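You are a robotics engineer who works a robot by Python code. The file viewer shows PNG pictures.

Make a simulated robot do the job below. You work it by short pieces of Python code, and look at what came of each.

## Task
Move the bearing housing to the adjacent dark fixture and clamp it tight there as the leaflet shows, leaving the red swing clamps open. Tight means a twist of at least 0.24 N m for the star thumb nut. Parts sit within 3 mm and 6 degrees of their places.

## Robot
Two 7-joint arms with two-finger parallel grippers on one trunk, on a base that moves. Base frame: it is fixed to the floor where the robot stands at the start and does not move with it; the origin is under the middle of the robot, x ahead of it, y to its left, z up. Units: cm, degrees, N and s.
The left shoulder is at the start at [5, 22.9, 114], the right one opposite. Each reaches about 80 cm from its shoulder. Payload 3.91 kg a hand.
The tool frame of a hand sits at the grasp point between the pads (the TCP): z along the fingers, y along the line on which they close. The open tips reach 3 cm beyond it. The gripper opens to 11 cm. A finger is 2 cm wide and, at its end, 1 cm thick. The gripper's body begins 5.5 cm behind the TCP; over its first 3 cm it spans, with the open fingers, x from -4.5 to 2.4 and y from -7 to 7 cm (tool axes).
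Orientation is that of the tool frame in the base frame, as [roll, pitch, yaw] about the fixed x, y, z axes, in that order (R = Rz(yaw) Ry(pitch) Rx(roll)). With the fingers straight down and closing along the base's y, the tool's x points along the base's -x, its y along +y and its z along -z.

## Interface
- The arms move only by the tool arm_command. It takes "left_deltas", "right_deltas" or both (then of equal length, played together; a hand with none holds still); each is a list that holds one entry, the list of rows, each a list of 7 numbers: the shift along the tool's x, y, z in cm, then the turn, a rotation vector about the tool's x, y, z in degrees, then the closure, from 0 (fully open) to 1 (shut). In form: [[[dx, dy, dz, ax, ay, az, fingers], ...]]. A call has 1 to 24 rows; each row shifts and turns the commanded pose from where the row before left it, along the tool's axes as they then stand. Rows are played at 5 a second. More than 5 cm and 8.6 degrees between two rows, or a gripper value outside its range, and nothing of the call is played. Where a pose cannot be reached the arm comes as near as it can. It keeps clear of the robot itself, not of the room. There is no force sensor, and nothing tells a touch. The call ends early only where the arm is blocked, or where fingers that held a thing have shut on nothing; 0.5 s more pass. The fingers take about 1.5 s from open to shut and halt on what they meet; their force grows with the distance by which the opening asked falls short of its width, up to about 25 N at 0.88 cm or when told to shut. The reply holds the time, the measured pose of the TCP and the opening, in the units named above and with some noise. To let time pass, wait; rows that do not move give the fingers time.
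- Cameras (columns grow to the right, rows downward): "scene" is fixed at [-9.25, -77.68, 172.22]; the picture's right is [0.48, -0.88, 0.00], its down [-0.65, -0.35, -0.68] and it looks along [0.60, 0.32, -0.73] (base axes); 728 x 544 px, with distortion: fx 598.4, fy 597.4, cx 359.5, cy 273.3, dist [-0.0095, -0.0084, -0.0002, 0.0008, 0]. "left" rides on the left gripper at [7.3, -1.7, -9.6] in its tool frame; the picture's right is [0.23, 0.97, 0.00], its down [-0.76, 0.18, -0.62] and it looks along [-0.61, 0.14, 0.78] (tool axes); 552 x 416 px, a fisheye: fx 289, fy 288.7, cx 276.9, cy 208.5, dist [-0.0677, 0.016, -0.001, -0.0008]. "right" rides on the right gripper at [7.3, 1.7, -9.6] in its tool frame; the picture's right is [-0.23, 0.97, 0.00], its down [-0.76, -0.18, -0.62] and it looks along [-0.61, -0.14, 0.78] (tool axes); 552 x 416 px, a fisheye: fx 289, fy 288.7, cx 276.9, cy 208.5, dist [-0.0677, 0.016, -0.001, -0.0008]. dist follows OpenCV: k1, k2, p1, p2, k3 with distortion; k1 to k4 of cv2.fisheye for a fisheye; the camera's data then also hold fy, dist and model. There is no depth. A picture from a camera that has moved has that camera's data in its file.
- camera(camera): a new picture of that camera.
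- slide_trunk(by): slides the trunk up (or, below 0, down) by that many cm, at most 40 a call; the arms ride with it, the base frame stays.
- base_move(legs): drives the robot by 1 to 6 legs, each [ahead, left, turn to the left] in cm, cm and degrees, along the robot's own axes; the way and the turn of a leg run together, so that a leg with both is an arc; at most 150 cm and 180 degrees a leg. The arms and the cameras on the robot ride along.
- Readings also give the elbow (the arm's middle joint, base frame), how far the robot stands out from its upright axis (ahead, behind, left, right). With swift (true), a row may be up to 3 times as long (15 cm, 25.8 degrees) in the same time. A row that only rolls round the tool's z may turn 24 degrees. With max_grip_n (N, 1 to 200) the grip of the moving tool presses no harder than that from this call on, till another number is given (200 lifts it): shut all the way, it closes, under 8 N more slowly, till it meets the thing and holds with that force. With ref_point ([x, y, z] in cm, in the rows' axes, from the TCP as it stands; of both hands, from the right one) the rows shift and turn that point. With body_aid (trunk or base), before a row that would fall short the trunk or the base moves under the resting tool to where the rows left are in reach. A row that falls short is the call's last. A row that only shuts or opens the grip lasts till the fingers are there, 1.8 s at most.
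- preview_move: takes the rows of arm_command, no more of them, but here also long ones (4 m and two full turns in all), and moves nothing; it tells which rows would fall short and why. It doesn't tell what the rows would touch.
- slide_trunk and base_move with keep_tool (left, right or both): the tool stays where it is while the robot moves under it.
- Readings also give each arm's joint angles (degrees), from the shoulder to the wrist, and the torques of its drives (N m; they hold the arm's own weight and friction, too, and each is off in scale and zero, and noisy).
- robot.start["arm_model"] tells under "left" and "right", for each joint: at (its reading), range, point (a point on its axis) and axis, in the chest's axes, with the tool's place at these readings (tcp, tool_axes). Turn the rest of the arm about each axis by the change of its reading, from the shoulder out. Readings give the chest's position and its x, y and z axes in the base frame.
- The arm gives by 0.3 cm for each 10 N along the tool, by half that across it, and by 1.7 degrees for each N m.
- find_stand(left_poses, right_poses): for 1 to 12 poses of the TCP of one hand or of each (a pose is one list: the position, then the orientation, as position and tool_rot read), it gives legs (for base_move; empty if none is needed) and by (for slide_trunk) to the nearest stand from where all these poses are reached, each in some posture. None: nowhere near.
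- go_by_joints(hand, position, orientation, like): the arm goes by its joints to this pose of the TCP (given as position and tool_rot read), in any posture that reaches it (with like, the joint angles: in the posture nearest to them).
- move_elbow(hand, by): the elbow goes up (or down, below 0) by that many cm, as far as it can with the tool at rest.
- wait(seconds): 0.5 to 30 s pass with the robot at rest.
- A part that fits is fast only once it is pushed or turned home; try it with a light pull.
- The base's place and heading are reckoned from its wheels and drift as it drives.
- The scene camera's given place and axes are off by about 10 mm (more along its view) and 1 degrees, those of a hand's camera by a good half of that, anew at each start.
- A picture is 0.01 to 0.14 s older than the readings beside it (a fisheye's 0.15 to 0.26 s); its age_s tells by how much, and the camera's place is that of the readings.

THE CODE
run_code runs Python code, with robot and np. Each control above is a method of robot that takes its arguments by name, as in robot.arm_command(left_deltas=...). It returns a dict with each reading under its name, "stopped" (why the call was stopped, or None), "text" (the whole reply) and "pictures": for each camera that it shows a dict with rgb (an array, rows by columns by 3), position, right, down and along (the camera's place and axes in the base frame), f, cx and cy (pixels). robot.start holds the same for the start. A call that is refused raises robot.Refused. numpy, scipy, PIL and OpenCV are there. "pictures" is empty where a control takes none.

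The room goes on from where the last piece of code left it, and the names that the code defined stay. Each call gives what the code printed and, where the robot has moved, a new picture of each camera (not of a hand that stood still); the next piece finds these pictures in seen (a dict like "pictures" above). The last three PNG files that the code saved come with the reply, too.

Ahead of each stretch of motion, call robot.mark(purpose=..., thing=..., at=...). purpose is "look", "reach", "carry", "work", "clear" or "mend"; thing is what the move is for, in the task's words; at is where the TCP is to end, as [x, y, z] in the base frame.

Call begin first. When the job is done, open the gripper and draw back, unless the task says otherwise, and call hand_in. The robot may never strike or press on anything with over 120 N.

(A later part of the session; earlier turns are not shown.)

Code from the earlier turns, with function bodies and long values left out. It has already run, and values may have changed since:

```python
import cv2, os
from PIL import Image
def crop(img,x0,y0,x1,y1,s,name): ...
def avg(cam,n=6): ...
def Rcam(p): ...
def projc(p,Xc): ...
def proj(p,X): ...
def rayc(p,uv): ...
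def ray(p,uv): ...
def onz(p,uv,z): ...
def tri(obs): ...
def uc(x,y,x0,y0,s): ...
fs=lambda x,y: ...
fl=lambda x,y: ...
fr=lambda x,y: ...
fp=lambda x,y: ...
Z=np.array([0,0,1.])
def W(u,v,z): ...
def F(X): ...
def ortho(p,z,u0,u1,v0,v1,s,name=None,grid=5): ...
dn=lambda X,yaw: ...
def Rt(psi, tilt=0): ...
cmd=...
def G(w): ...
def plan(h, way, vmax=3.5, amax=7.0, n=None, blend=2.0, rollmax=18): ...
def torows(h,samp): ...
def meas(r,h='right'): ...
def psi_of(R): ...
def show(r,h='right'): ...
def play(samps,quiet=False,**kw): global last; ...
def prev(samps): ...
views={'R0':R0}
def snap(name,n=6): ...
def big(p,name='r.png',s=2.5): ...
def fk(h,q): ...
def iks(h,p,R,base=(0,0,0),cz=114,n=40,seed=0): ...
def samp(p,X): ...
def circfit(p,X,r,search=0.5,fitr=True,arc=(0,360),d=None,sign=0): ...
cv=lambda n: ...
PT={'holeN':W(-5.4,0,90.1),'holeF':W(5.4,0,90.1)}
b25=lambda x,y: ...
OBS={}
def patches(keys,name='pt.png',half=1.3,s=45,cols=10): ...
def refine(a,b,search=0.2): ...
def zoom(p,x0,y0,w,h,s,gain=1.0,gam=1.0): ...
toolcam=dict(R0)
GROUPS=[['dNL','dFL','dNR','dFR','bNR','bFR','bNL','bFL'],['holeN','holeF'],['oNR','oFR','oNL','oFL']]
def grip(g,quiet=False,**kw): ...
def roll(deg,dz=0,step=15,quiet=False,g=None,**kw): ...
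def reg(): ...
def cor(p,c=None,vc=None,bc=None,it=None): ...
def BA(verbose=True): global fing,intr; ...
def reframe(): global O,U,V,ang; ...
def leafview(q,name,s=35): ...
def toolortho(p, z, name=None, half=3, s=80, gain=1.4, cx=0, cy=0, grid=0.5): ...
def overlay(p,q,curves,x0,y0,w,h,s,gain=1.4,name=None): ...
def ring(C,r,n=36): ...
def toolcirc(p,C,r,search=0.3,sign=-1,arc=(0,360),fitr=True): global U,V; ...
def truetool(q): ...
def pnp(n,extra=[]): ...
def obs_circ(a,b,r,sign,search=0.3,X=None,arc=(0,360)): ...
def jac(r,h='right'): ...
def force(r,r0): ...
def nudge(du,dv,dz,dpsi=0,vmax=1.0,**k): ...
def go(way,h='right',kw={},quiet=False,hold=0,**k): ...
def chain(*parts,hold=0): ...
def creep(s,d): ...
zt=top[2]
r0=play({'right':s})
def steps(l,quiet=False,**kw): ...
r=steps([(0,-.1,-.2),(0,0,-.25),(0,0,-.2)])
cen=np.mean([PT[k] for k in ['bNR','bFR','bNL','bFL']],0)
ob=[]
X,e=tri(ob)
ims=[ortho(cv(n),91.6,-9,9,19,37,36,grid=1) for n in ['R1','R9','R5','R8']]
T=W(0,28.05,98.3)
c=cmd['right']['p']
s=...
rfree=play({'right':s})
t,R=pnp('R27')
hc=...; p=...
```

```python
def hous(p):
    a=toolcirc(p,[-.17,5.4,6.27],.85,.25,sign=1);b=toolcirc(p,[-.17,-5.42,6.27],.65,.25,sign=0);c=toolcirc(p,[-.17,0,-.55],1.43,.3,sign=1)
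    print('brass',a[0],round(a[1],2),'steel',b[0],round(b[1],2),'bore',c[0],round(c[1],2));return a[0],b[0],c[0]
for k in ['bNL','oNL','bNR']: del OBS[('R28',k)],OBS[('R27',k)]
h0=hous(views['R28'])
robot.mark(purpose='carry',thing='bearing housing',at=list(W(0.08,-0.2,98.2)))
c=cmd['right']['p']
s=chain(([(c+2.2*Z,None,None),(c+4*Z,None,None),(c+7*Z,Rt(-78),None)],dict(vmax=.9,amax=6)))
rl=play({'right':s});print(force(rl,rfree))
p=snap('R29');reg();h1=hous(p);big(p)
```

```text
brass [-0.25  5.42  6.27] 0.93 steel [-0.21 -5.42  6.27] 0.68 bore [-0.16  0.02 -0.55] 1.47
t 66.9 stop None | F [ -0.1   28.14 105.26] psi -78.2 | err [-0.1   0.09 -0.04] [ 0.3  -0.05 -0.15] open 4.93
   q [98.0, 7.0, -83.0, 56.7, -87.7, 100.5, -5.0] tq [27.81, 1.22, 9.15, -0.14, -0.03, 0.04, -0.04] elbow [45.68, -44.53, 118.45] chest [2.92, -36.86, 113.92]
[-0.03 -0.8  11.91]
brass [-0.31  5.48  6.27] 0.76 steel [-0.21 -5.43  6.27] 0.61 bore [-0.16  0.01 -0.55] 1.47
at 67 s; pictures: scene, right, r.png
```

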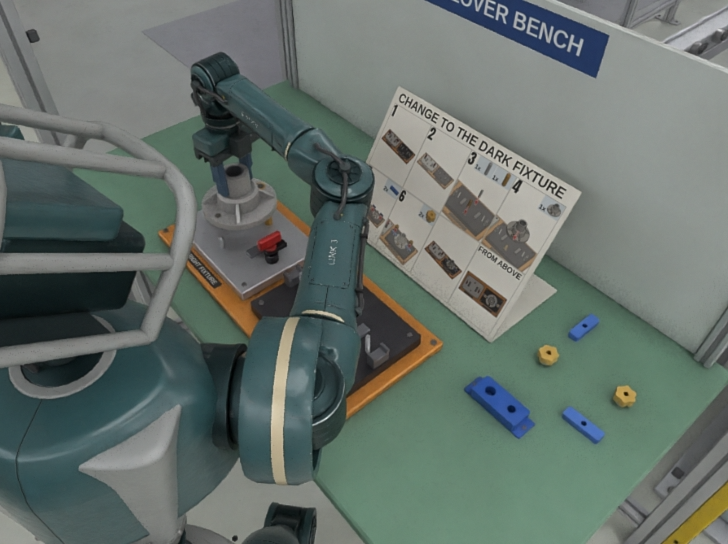

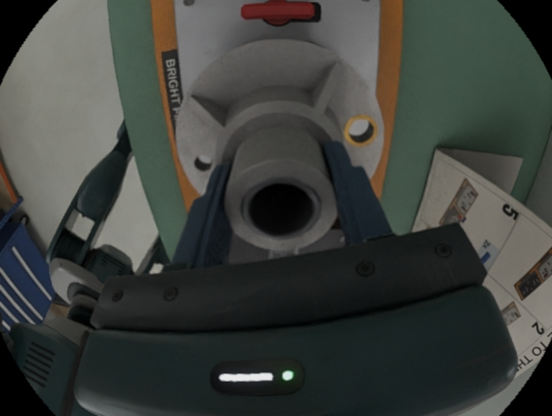

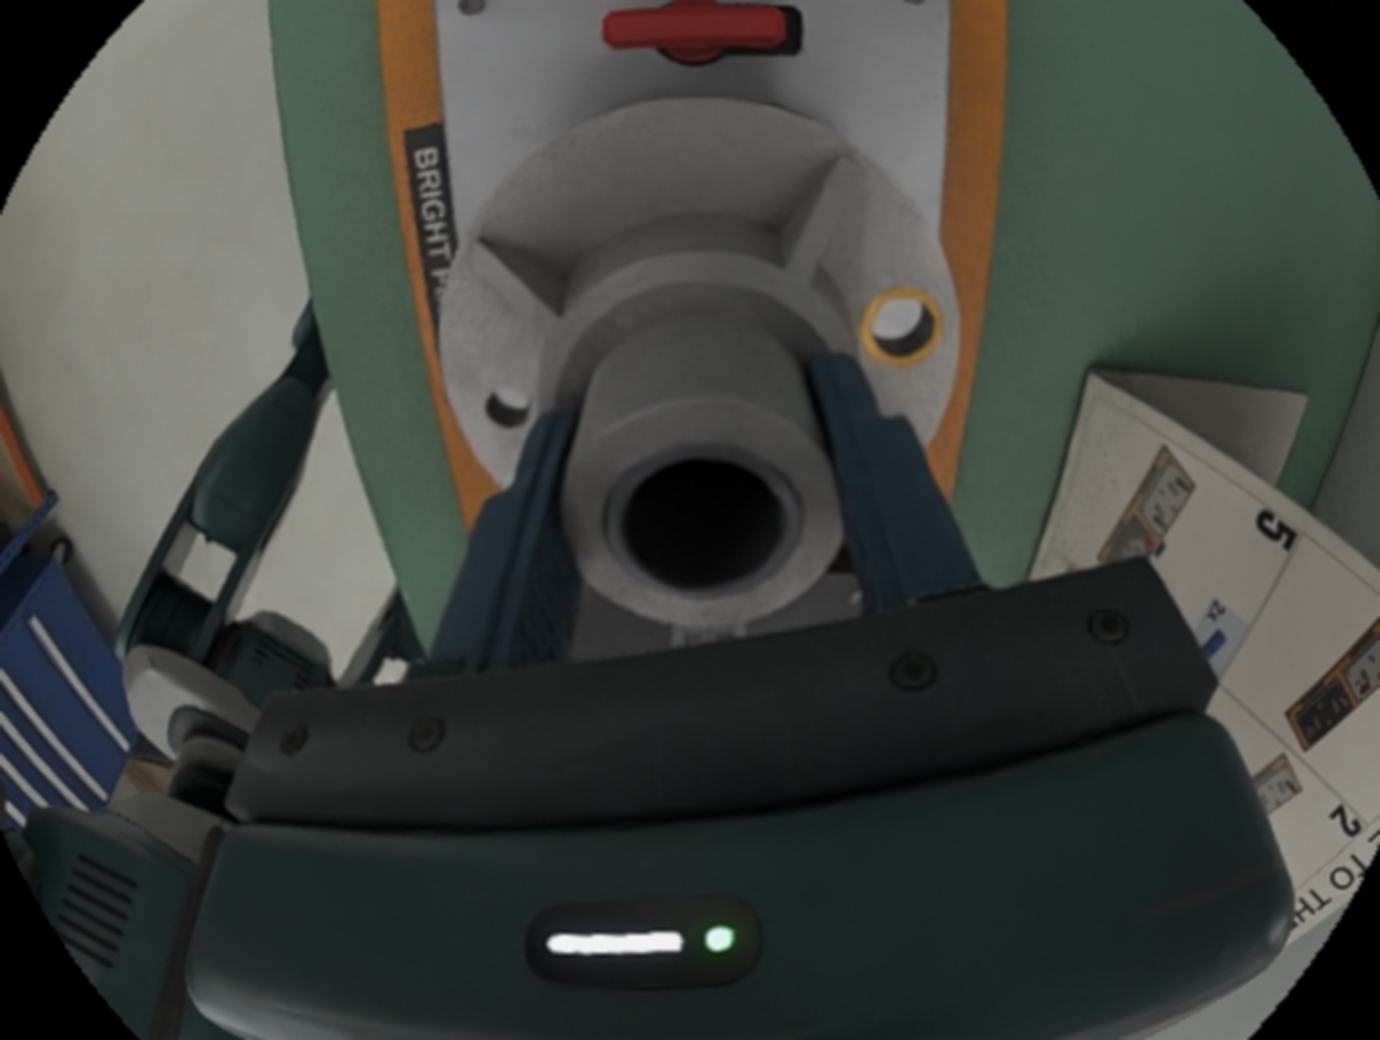

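```python
s1=chain(([(W(0,14,105.6),Rt(0),None),(W(0.08,0.3,105),Rt(80),None)],dict(amax=8.2,n=23)))
prev({'right':s1});play({'right':s1});snap('R30');reg()
s=creep(chain(([(W(0.08,-.29,101.7),Rt(90.2),None)],dict(vmax=1.5))),[-.35,-.15,0])
r0=play({'right':s})
p=snap('R31');reg();h1=hous(p);big(p);big(views['R30'],'r30.png')
```

```text
every row is in reach
t 71.9 stop None | F [  0.1    0.37 104.91] psi 79.8 | err [ 0.02  0.07 -0.09] [ 0.17 -0.1  -0.15] open 4.93
   q [94.5, 58.1, -74.6, 123.0, -77.2, 104.6, -146.6] tq [16.11, 0.43, 9.28, -1.8, -0.17, -0.03, 0.04] elbow [43.71, -71.07, 115.79] chest [2.91, -36.89, 113.89]
t 73.9 stop None | F [  0.24  -0.13 101.01] psi 89.8 | err [ 0.16  0.16 -0.19] [ 0.37 -0.15 -0.35] open 4.93
   q [89.3, 60.5, -76.1, 125.9, -82.5, 100.7, -157.5] tq [15.49, 0.91, 9.57, -1.15, -0.14, -0.08, -0.03] elbow [43.01, -72.26, 114.02] chest [2.91, -36.89, 113.89]
brass [-0.18  5.39  6.27] 0.82 steel [-0.21 -5.41  6.27] 0.61 bore [-0.12  0.03 -0.55] 1.43
at 74 s; pictures: scene, right, r.png, r30.png
```

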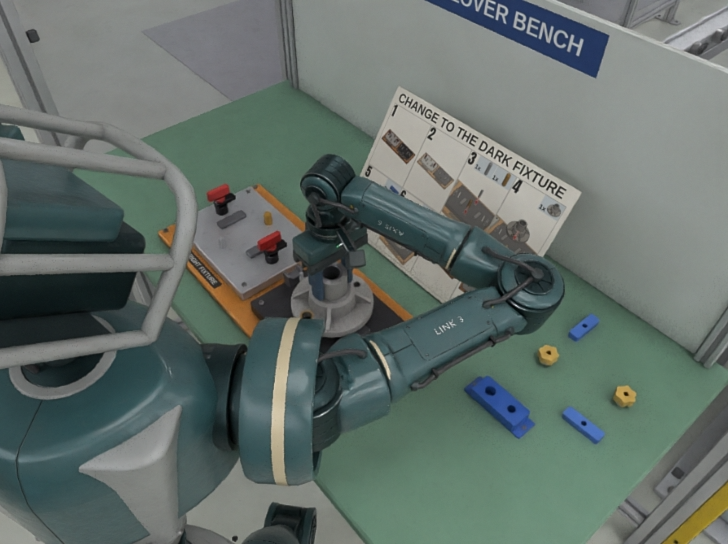

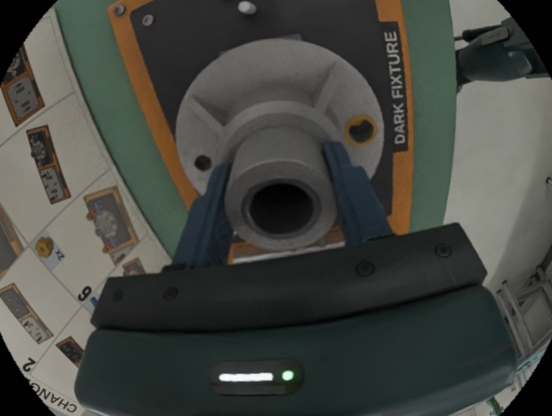

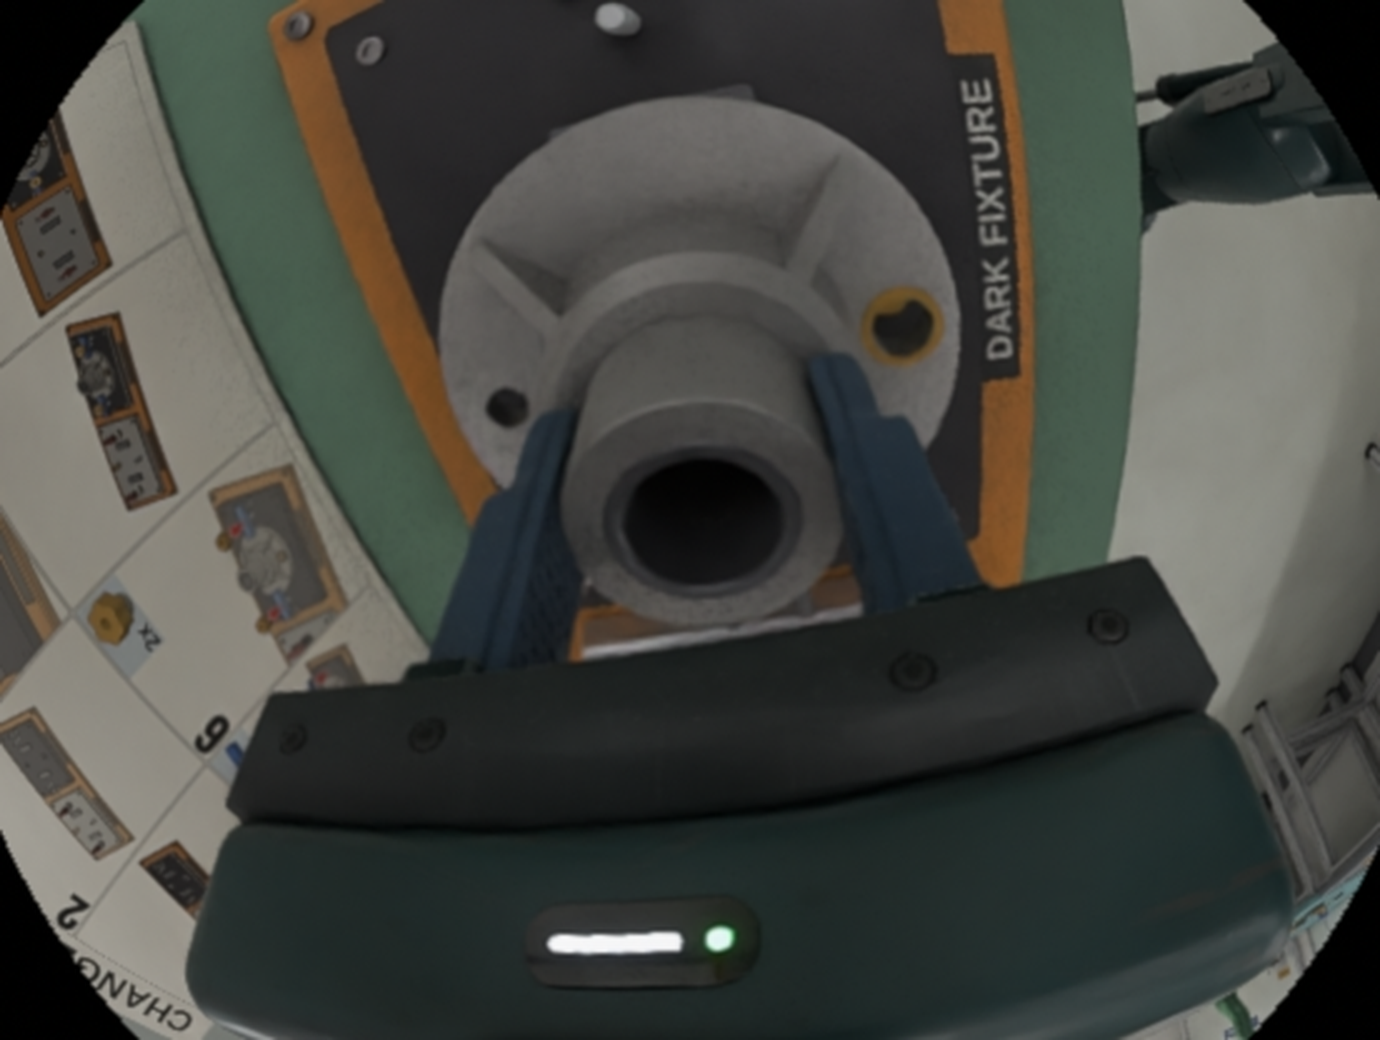

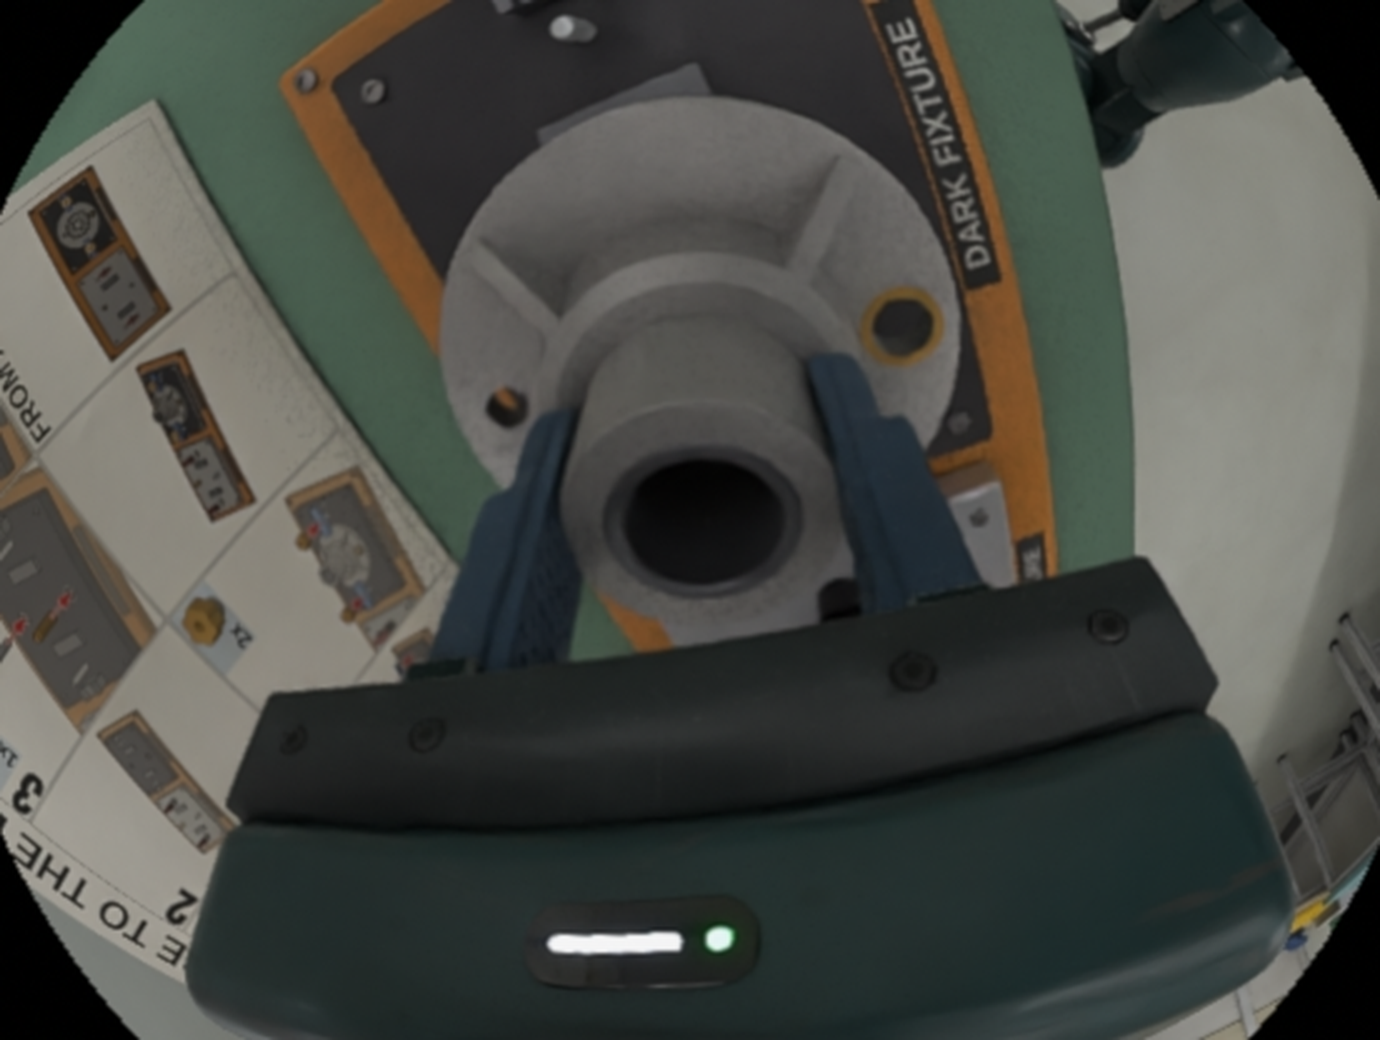

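```python
new={'labL':{'R31':b25(1019,376),'R30':b25(1002,285),'R14':b25(442,172),'S0':fs(277,673),'R0':fr(747,120),'L0':fl(450,97)},
'labR':{'R31':b25(995,55),'S0':fs(455,866),'R0':fr(513,93),'L0':fl(265,28)},
'studR':{'R31':b25(611,17),'R30':b25(563,27),'S0':fs(711,662)},
'studL':{'R24':b25(322,97),'R9':b25(894,272),'R8':b25(1107,355),'S0':fs(445,409),'R6':b25(753,575)}}
for k,d in new.items():
    for a,uv in d.items(): OBS[(a,k)]=uv
    PT[k]=tri([(cv(a),uv) for a,uv in d.items()])[0]
OBS[('R31','dFR')]=b25(370,50);OBS[('R31','oFR')]=b25(297,25);OBS[('R30','dFR')]=b25(373,91);OBS[('R30','oFR')]=b25(306,80);OBS[('R30','dNL')]=b25(958,423);OBS[('R30','bNR')]=b25(979,517);OBS[('R24','dNL')]=b25(165,141)
for a,b in list(OBS):
    if a in ['R16','R17','R19','R20','R21','R25','R26']: del OBS[(a,b)]
GROUPS.append(['studL','studR'])
BA()
t,R=truetool(cv('R31'));print(F(t),psi_of(R))
print('N',F(t+R.apply([-.2,5.41,7.5]))-F(PT['holeN']),'F',F(t+R.apply([-.21,-5.41,7.5]))-F(PT['holeF']))
p=views['R31'];q=cv('R31')
cu=[(ring(PT['holeN']+2.9*Z,.62),(255,0,0)),(ring(PT['holeF']+2.95*Z,.42),(255,0,0))]
Image.fromarray(np.hstack([overlay(p,q,cu,180,135,45,50,14,1.8),overlay(p,q,cu,338,105,45,50,14,1.8)])).save('o.png')
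```

```text
S0 rms 0.19 vc None []
L0 rms 0.26 vc [ 0.   -0.    0.02  0.03  0.05 -0.  ] []
R0 rms 0.29 vc [-0.01  0.13 -0.   -0.02 -0.03 -0.05] []
R1 rms 0.18 vc [ 0.01  0.04 -0.05  0.05 -0.    0.26] []
R2 rms 0.27 vc [-0.05 -0.04  0.06 -0.04  0.14  0.1 ] []
R4 rms 0.23 vc [ 0.03 -0.07 -0.01 -0.06 -0.09 -0.47] []
R5 rms 0.24 vc [-0.05 -0.    0.01  0.18 -0.04 -0.33] []
R6 rms 0.15 vc [ 0.08  0.06  0.05  0.07 -0.01  0.18] []
R8 rms 0.14 vc [ 0.03  0.   -0.01  0.1  -0.06  0.09] []
R9 rms 0.18 vc [-0.03 -0.1  -0.01  0.04 -0.04  0.17] []
R10 rms 0.25 vc [ 0.04 -0.06  0.06 -0.03 -0.1   0.  ] []
R11 rms 0.09 vc [ 0.04 -0.02 -0.09  0.02 -0.09 -0.1 ] []
R12 rms 0.06 vc [-0.05  0.01 -0.06  0.03  0.04 -0.06] []
R14 rms 0.16 vc [-0.14 -0.16  0.17 -0.12  0.04 -0.01] []
R15 rms 0.08 vc [ 0.07  0.07  0.    0.05 -0.05  0.06] []
R18 rms 0.06 vc [-0.01  0.01 -0.05  0.03  0.01 -0.01] []
R22 rms 0.12 vc [-0.01  0.03 -0.06  0.07  0.05  0.03] []
R24 rms 0.21 vc [ 0.05  0.05  0.1  -0.05 -0.11  0.04] []
R31 rms 0.18 vc [ 0.02 -0.05 -0.05  0.04 -0.04  0.01] []
R30 rms 0.54 vc [-0.04  0.06 -0.01  0.09  0.03  0.13] [('labL', array([-0.23, -1.51])), ('bNR', array([-0.12,  0.86]))]
fingers [-0.77 -0.38  0.91 -0.93 -0.14  0.82 -0.57  0.48 -0.67  0.17 -0.13  0.21  0.09  0.14] [0.93 0.11 3.01] intr [ 0.07  0.73  0.57 -0.06]
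cost 125.32053209907282 intr sd [0.15 0.56 0.47 0.1 ]
right [-0.11  0.28 -1.09  0.13  0.16 -0.16] [0.02 0.04 0.08 0.1  0.14 0.08]
left [-0.1   0.47 -0.33  0.63  0.38  0.35] [0.16 0.19 0.15 0.21 0.19 0.16]
scene [-0.05  0.86 -0.74  0.18 -0.2  -0.39] [0.25 0.25 0.19 0.13 0.13 0.1 ]
base {0: array([-0.29,  0.19, -0.41])} {0: array([0.07, 0.07, 0.08])}
holeN [-5.26 -0.07 89.95]; holeF [ 5.54 -0.05 89.95]; dNL [-7.55 11.07 90.13]; dFL [ 7.77 11.1  90.13]; dNR [ -7.48 -11.25  90.12]; dFR [  7.85 -11.22  90.12]; bNR [-7.55 16.81 90.1 ]; bFR [ 7.78 16.84 90.11]; bNL [-7.61 39.16 90.11]; bFL [ 7.73 39.2  90.1 ]; oNR [-10.88 -13.97  87.86]; oFR [ 11.2  -13.93  87.86]; oNL [-10.97  41.88  87.86]; oFL [11.11 41.92 87.86]; brass [ 11.19 -26.93  91.46]; steel [ 11.2  -31.35  91.48]; strap1 [ 18.64 -40.08  87.11]; nut2 [ 27.35 -41.55  88.49]; nut1 [ 24.31 -28.37  88.53]; strap2 [ 35.17 -28.43  87.07]; labL [-11.52   6.39  87.76]; labR [-11.48  -6.54  87.77]; studR [ 0.17 -9.17 94.3 ]; studL [ 0.14  9.07 94.29] [0.04 0.04 0.08]
[  0.22  -0.04 101.05] 90.03376949619376
N [0.05 0.27 3.61] F [0.07 0.27 3.59]
at 74 s; pictures: o.png
```

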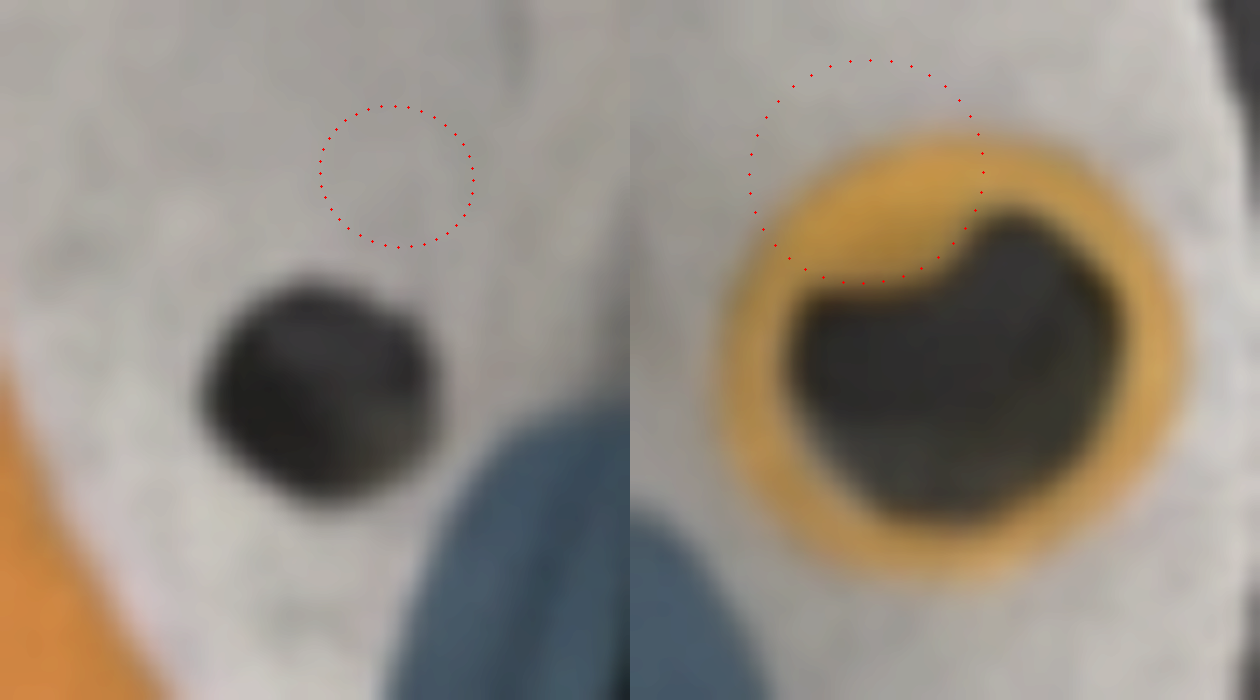

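```python
r=steps([(-.03,-.2,-.15),(0,0,-.2),(0,0,-.2),(0,0,-.2),(0,0,-.2),(0,0,-.2),(0,0,-.2)]);f=force(r,r0);print(f)
p=snap('R32');reg();h1=hous(p)
if f[2]>-5 and abs(h1[2][0]+.14)<.1:
    r=nudge(0,0,-1.4,vmax=.5);f=force(r,r0);print(f)
p=snap('R33');reg();h1=hous(p);big(p)
```

```text
t 75.8 stop None | F [ 0.16 -0.33 99.7 ] psi 89.8 | err [ 0.11  0.16 -0.15] [ 0.28 -0.11 -0.35] open 4.93
   q [87.4, 61.2, -77.0, 126.9, -84.6, 99.2, -157.6] tq [15.57, 1.11, 9.39, -1.12, -0.14, -0.09, -0.05] elbow [43.01, -72.29, 113.84] chest [2.91, -36.9, 113.89]
[ 0.02 -0.01 -0.34]
brass [-0.14  5.39  6.27] 0.84 steel [-0.21 -5.42  6.27] 0.61 bore [-0.12  0.04 -0.55] 1.44
t 77.3 stop None | F [ 0.08 -0.32 98.41] psi 89.8 | err [ 0.03  0.17 -0.04] [ 0.28 -0.11 -0.35] open 4.93
   q [85.8, 61.4, -77.8, 127.3, -86.6, 97.8, -157.7] tq [15.83, 0.27, 9.44, -0.56, -0.13, -0.03, 0.07] elbow [43.27, -72.35, 113.3] chest [2.91, -36.9, 113.89]
[-0.39 -0.24  0.24]
brass [-0.21  5.54  6.27] 1.02 steel [-0.14 -5.23  6.27] 0.62 bore [-0.11  0.03 -0.55] 1.43
at 77 s; pictures: scene, right, r.png
```

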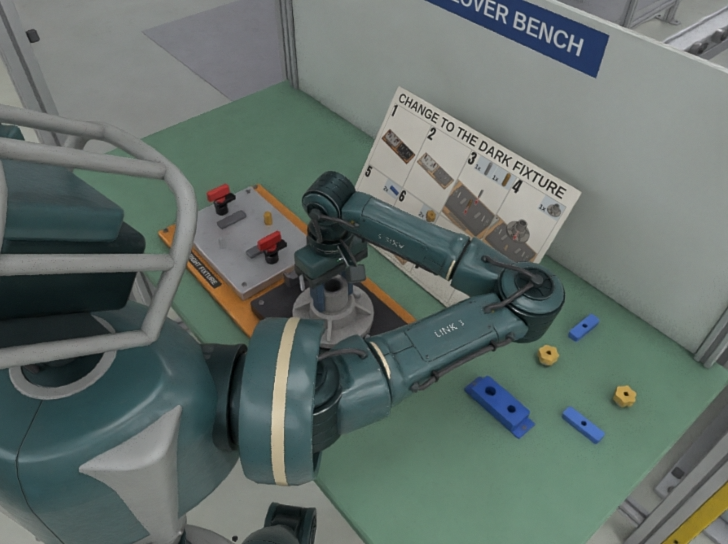

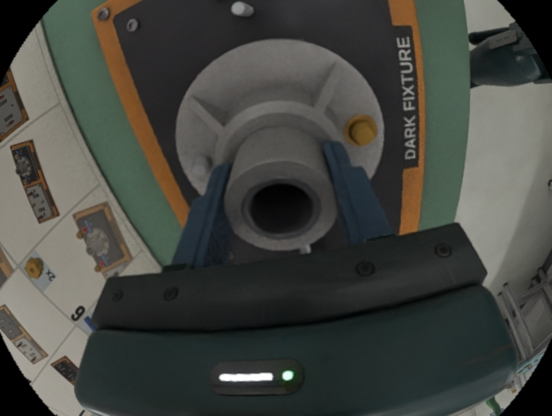

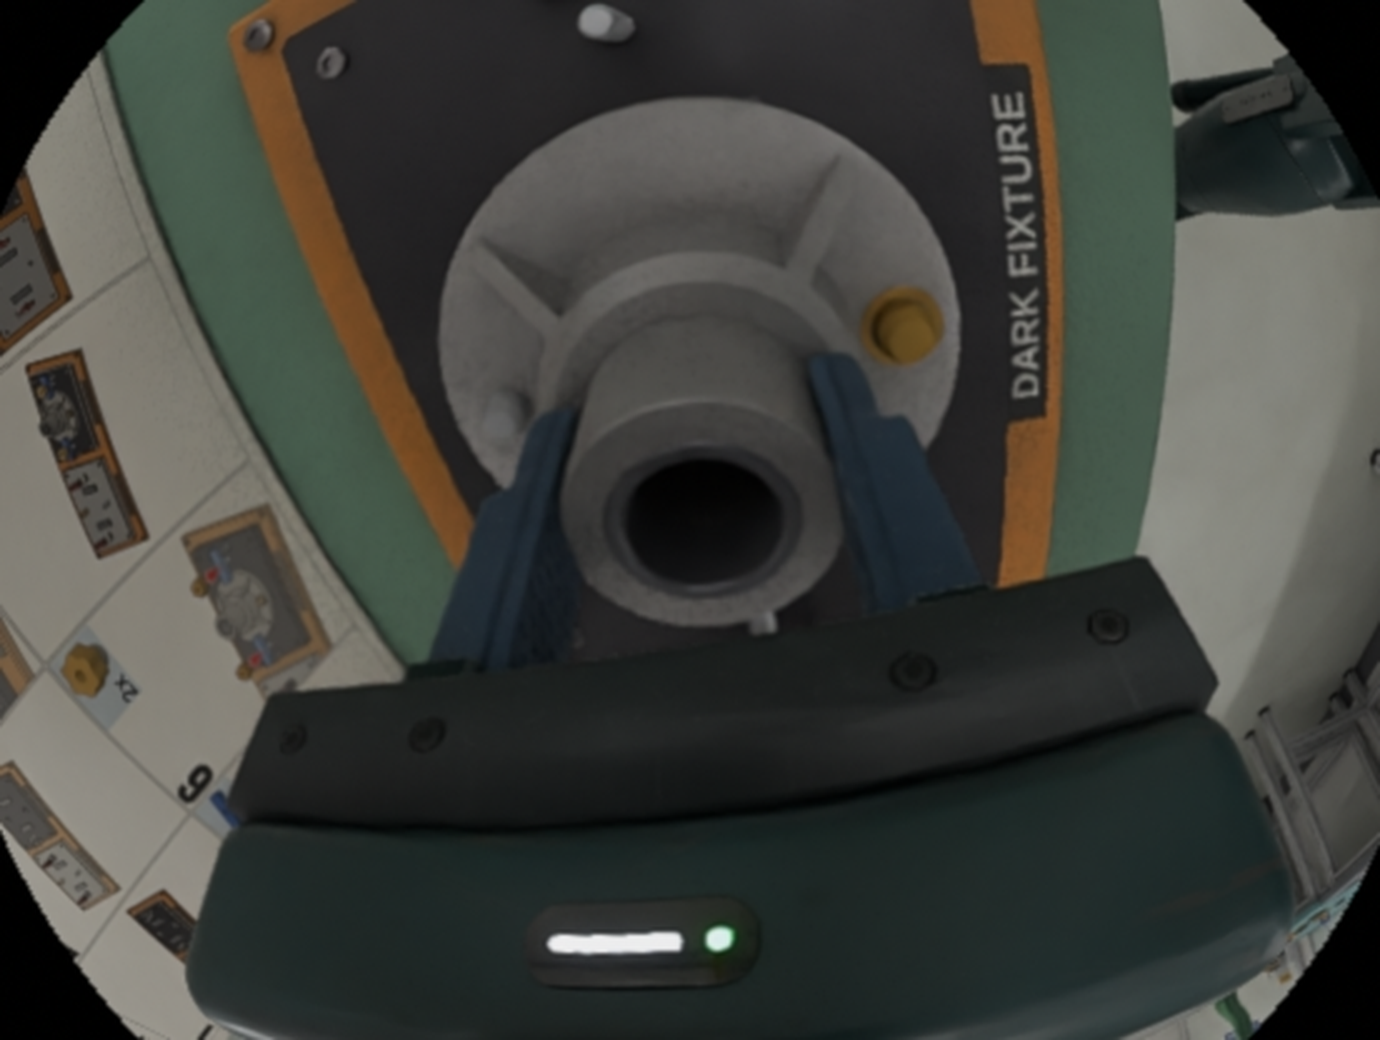

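```python
r=steps([(.02,0,-.2),(0,0,-.2),(0,0,-.2)]);f=force(r,r0);print(f)
p=snap('R34');reg();h1=hous(p)
ims=[]
for k,ns in [('strap2',['R11','R12','S0']),('strap1',['R22','R10','S0'])]:
    u,v,z=F(PT[k]);u=round(u);v=round(v)
    ims.append(np.hstack([cv2.resize(np.clip(ortho(cv(n),z,u-5,u+5,v-5,v+5,45,grid=1)*1.4,0,255).astype(np.uint8),(450,450)) for n in ns]))
Image.fromarray(np.vstack(ims)).save('o.png')
ims=[]
for k,ns in [('nut1',['R11','R22','S0']),('nut2',['R22','R10','S0'])]:
    u,v,z=F(PT[k]);u=round(u);v=round(v)
    ims.append(np.hstack([cv2.resize(np.clip(ortho(cv(n),z,u-4,u+4,v-4,v+4,56,grid=1)*1.4,0,255).astype(np.uint8),(450,450)) for n in ns]))
Image.fromarray(np.vstack(ims)).save('o2.png')
ims=[cv2.resize(np.clip(ortho(cv(n),92,-4,4,7,15,56,grid=1)*1.8,0,255).astype(np.uint8),(450,450)) for n in ['R6','R8','R9']]
ims2=[cv2.resize(np.clip(ortho(cv(n),92,-4,4,-15,-7,56,grid=1)*1.8,0,255).astype(np.uint8),(450,450)) for n in ['R0','S0','R9']]
Image.fromarray(np.vstack([np.hstack(ims),np.hstack(ims2)])).save('o3.png')
```

```text
t 78.0 stop None | F [ 0.13 -0.29 98.31] psi 89.9 | err [0.06 0.2  0.46] [-0.   -0.   -0.25] open 4.93
   q [85.5, 61.2, -77.9, 127.0, -86.7, 97.9, -157.8] tq [8.98, 0.63, 4.78, -0.5, -0.3, -0.39, -0.01] elbow [43.14, -72.4, 113.32] chest [2.74, -36.85, 113.82]
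[ -0.16   1.68 -19.93]
brass [-0.24  5.52  6.27] 0.99 steel [-0.37 -5.08  6.27] 0.59 bore [-0.12  0.03 -0.55] 1.43
at 78 s; pictures: scene, o.png, o2.png, o3.png
```

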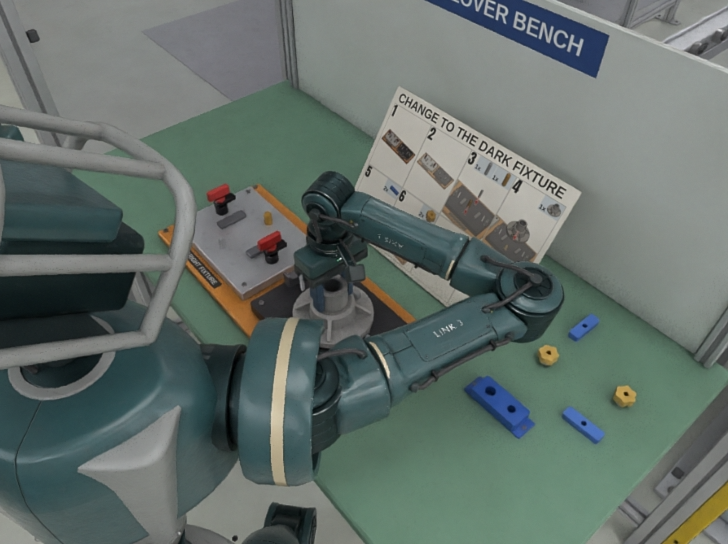

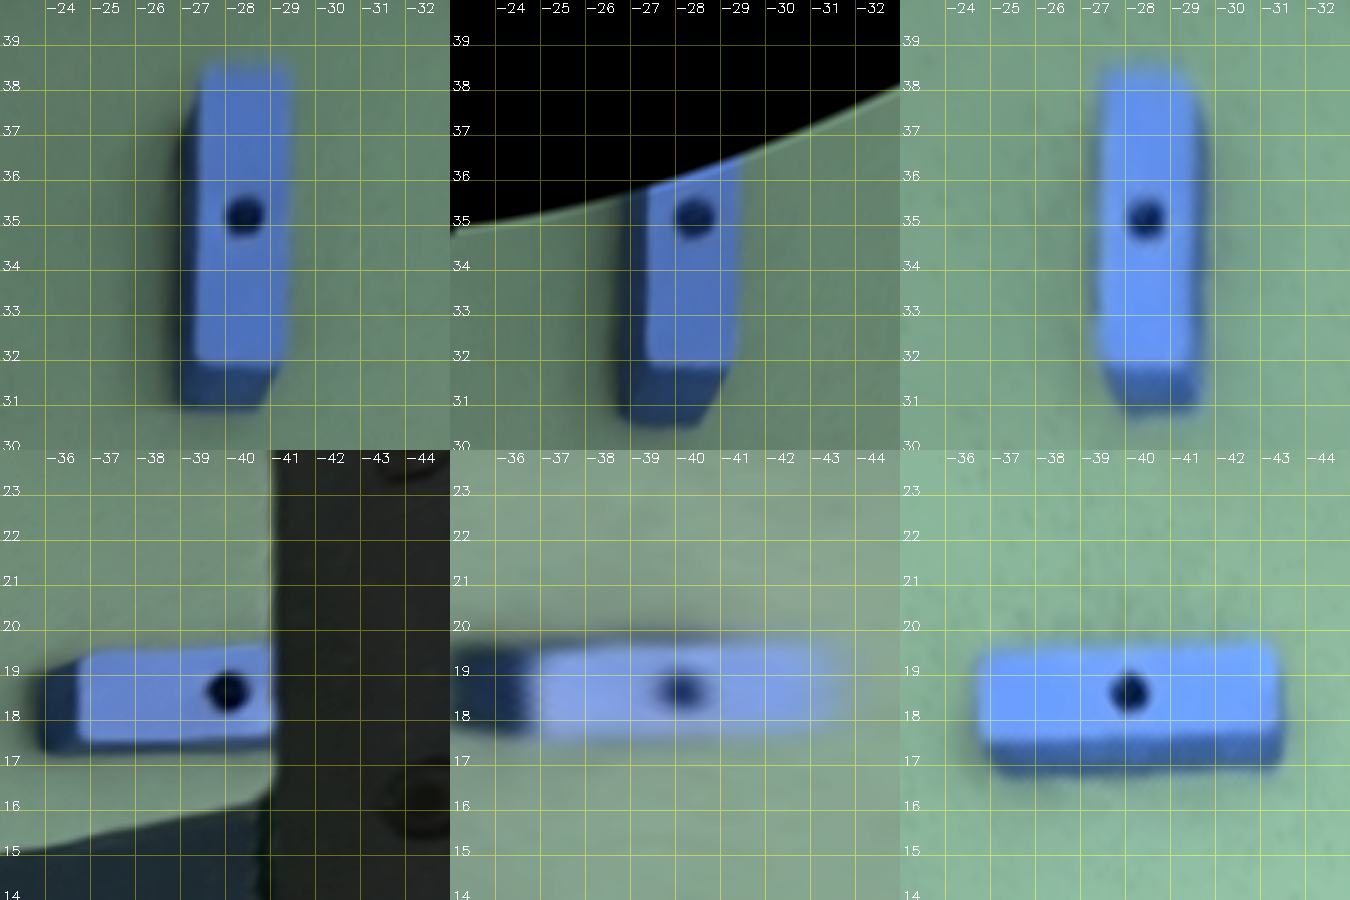

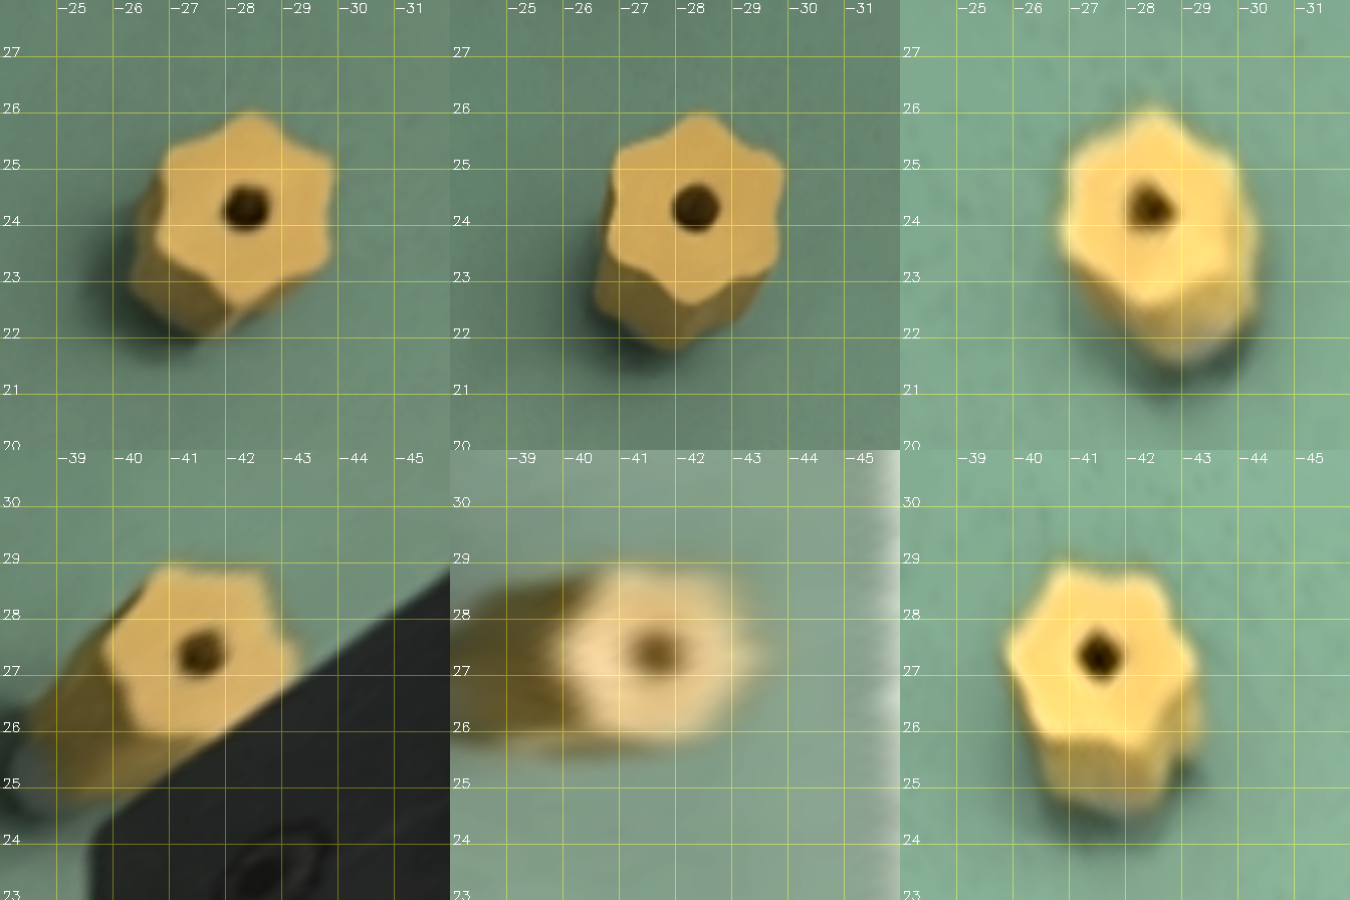

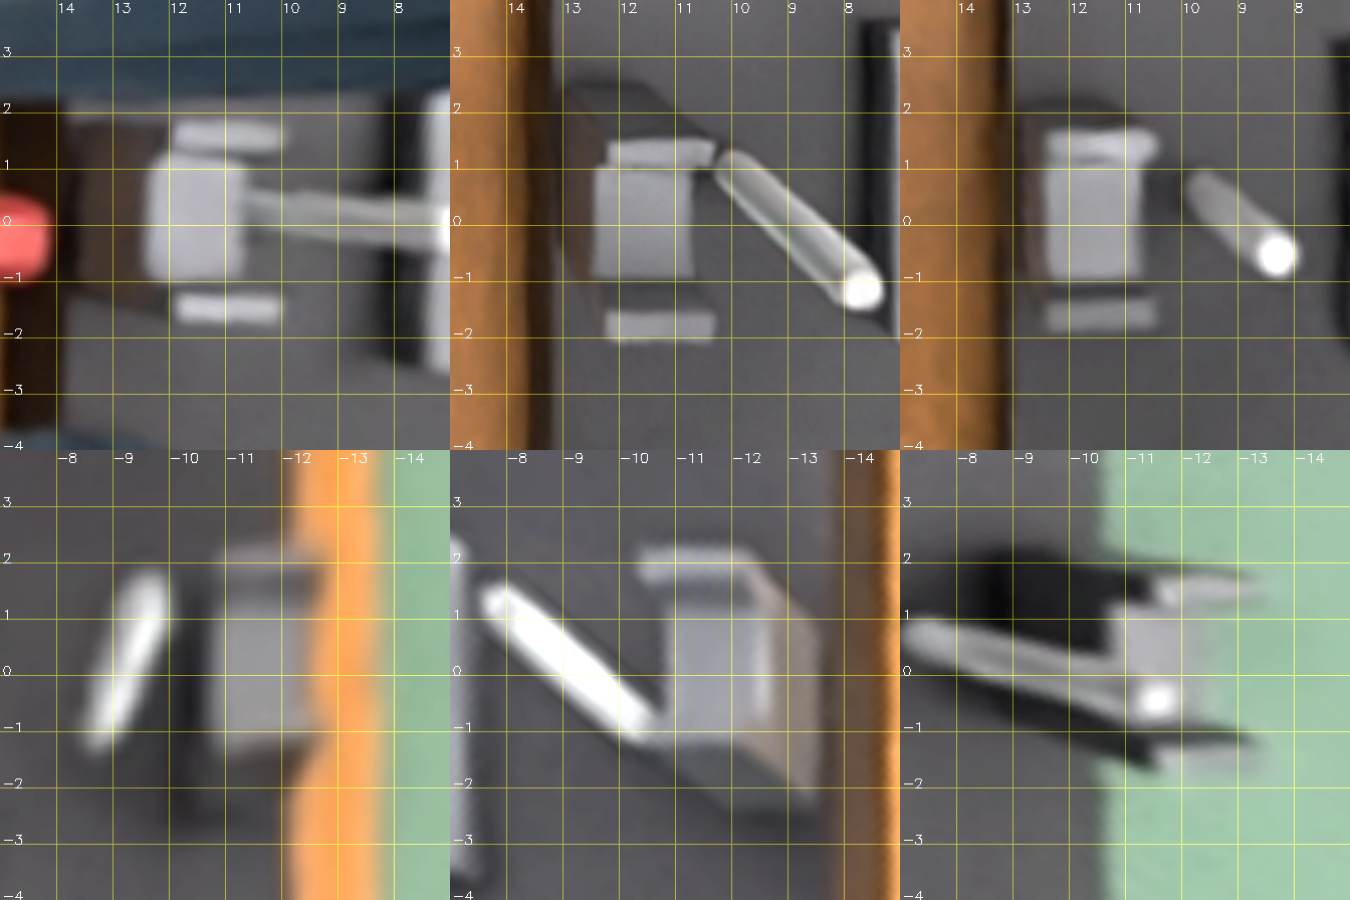

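```python
robot.mark(purpose='clear',thing='bearing housing',at=list(cmd['right']['p']+6*Z))
c=cmd['right'];play({'right':[(c['p']+.4*Z,c['R'],G(7))]*3},quiet=True)
T=W(35.1,-28.45,89.3);robot.mark(purpose='reach',thing='blue strap clamp',at=list(T))
c=cmd['right']['p']
s=chain(([(c+5.5*Z,None,None),(W(2,-6,105),Rt(78),None),(W(20,-32,103),Rt(25),G(4.5)),(W(32,-32,96),Rt(2),G(4)),(T+3.5*Z,Rt(-1),None)],dict(blend=1.5,amax=8,vmax=4)),hold=1)
print(len(s));prev({'right':s})
```

```text
19
every row is in reach
at 79 s; pictures: scene, right
```

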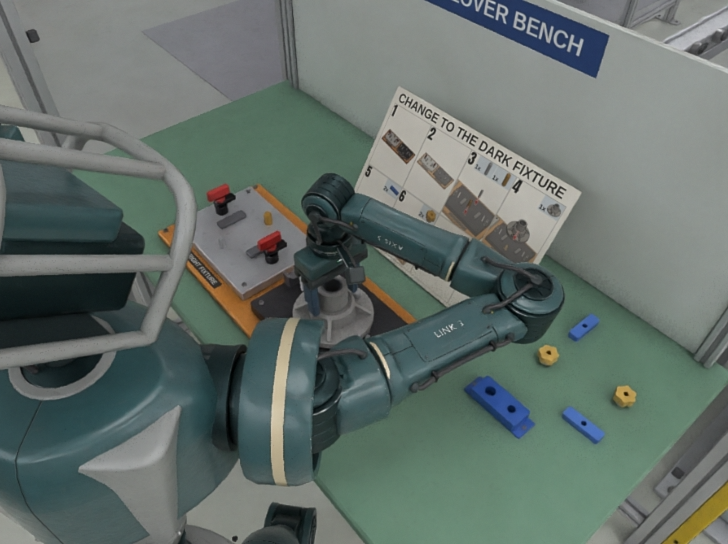

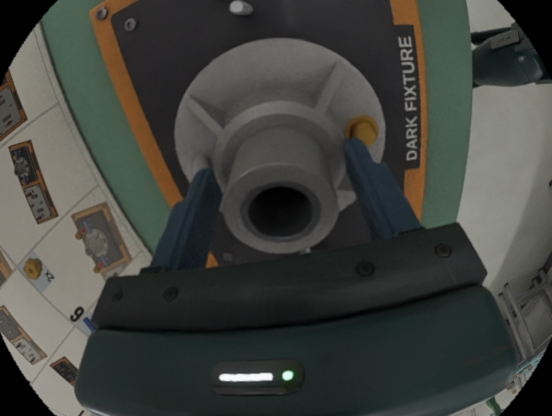

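```python
tc=cor(toolcam);wd=[]
for uv in [(516,360),(77,385),(487,272),(92,322)]:
    r=ray(tc,uv);X=tc['position']+r*(2.4-tc['position'][0])/r[0];print(X);wd.append(abs(X[1]))
if max(wd)<8:
    play({'right':s});p=snap('R35');reg();big(p)
```

```text
[ 2.4   5.33 -9.88]
[ 2.4  -5.07 -9.75]
[ 2.4   5.54 -7.5 ]
[ 2.4  -5.28 -7.56]
t 82.7 stop None | F [ 35.11 -28.48  92.74] psi -1.1 | err [ 0.01 -0.03 -0.06] [ 0.22  0.02 -0.05] open 3.93
   q [81.5, 78.2, -83.5, 52.5, -90.1, 87.5, -158.4] tq [10.09, 2.78, 5.47, 0.16, -0.12, -0.06, -0.02] elbow [37.16, -79.16, 113.27] chest [2.78, -36.8, 114.07]
at 83 s; pictures: scene, right, r.png
```

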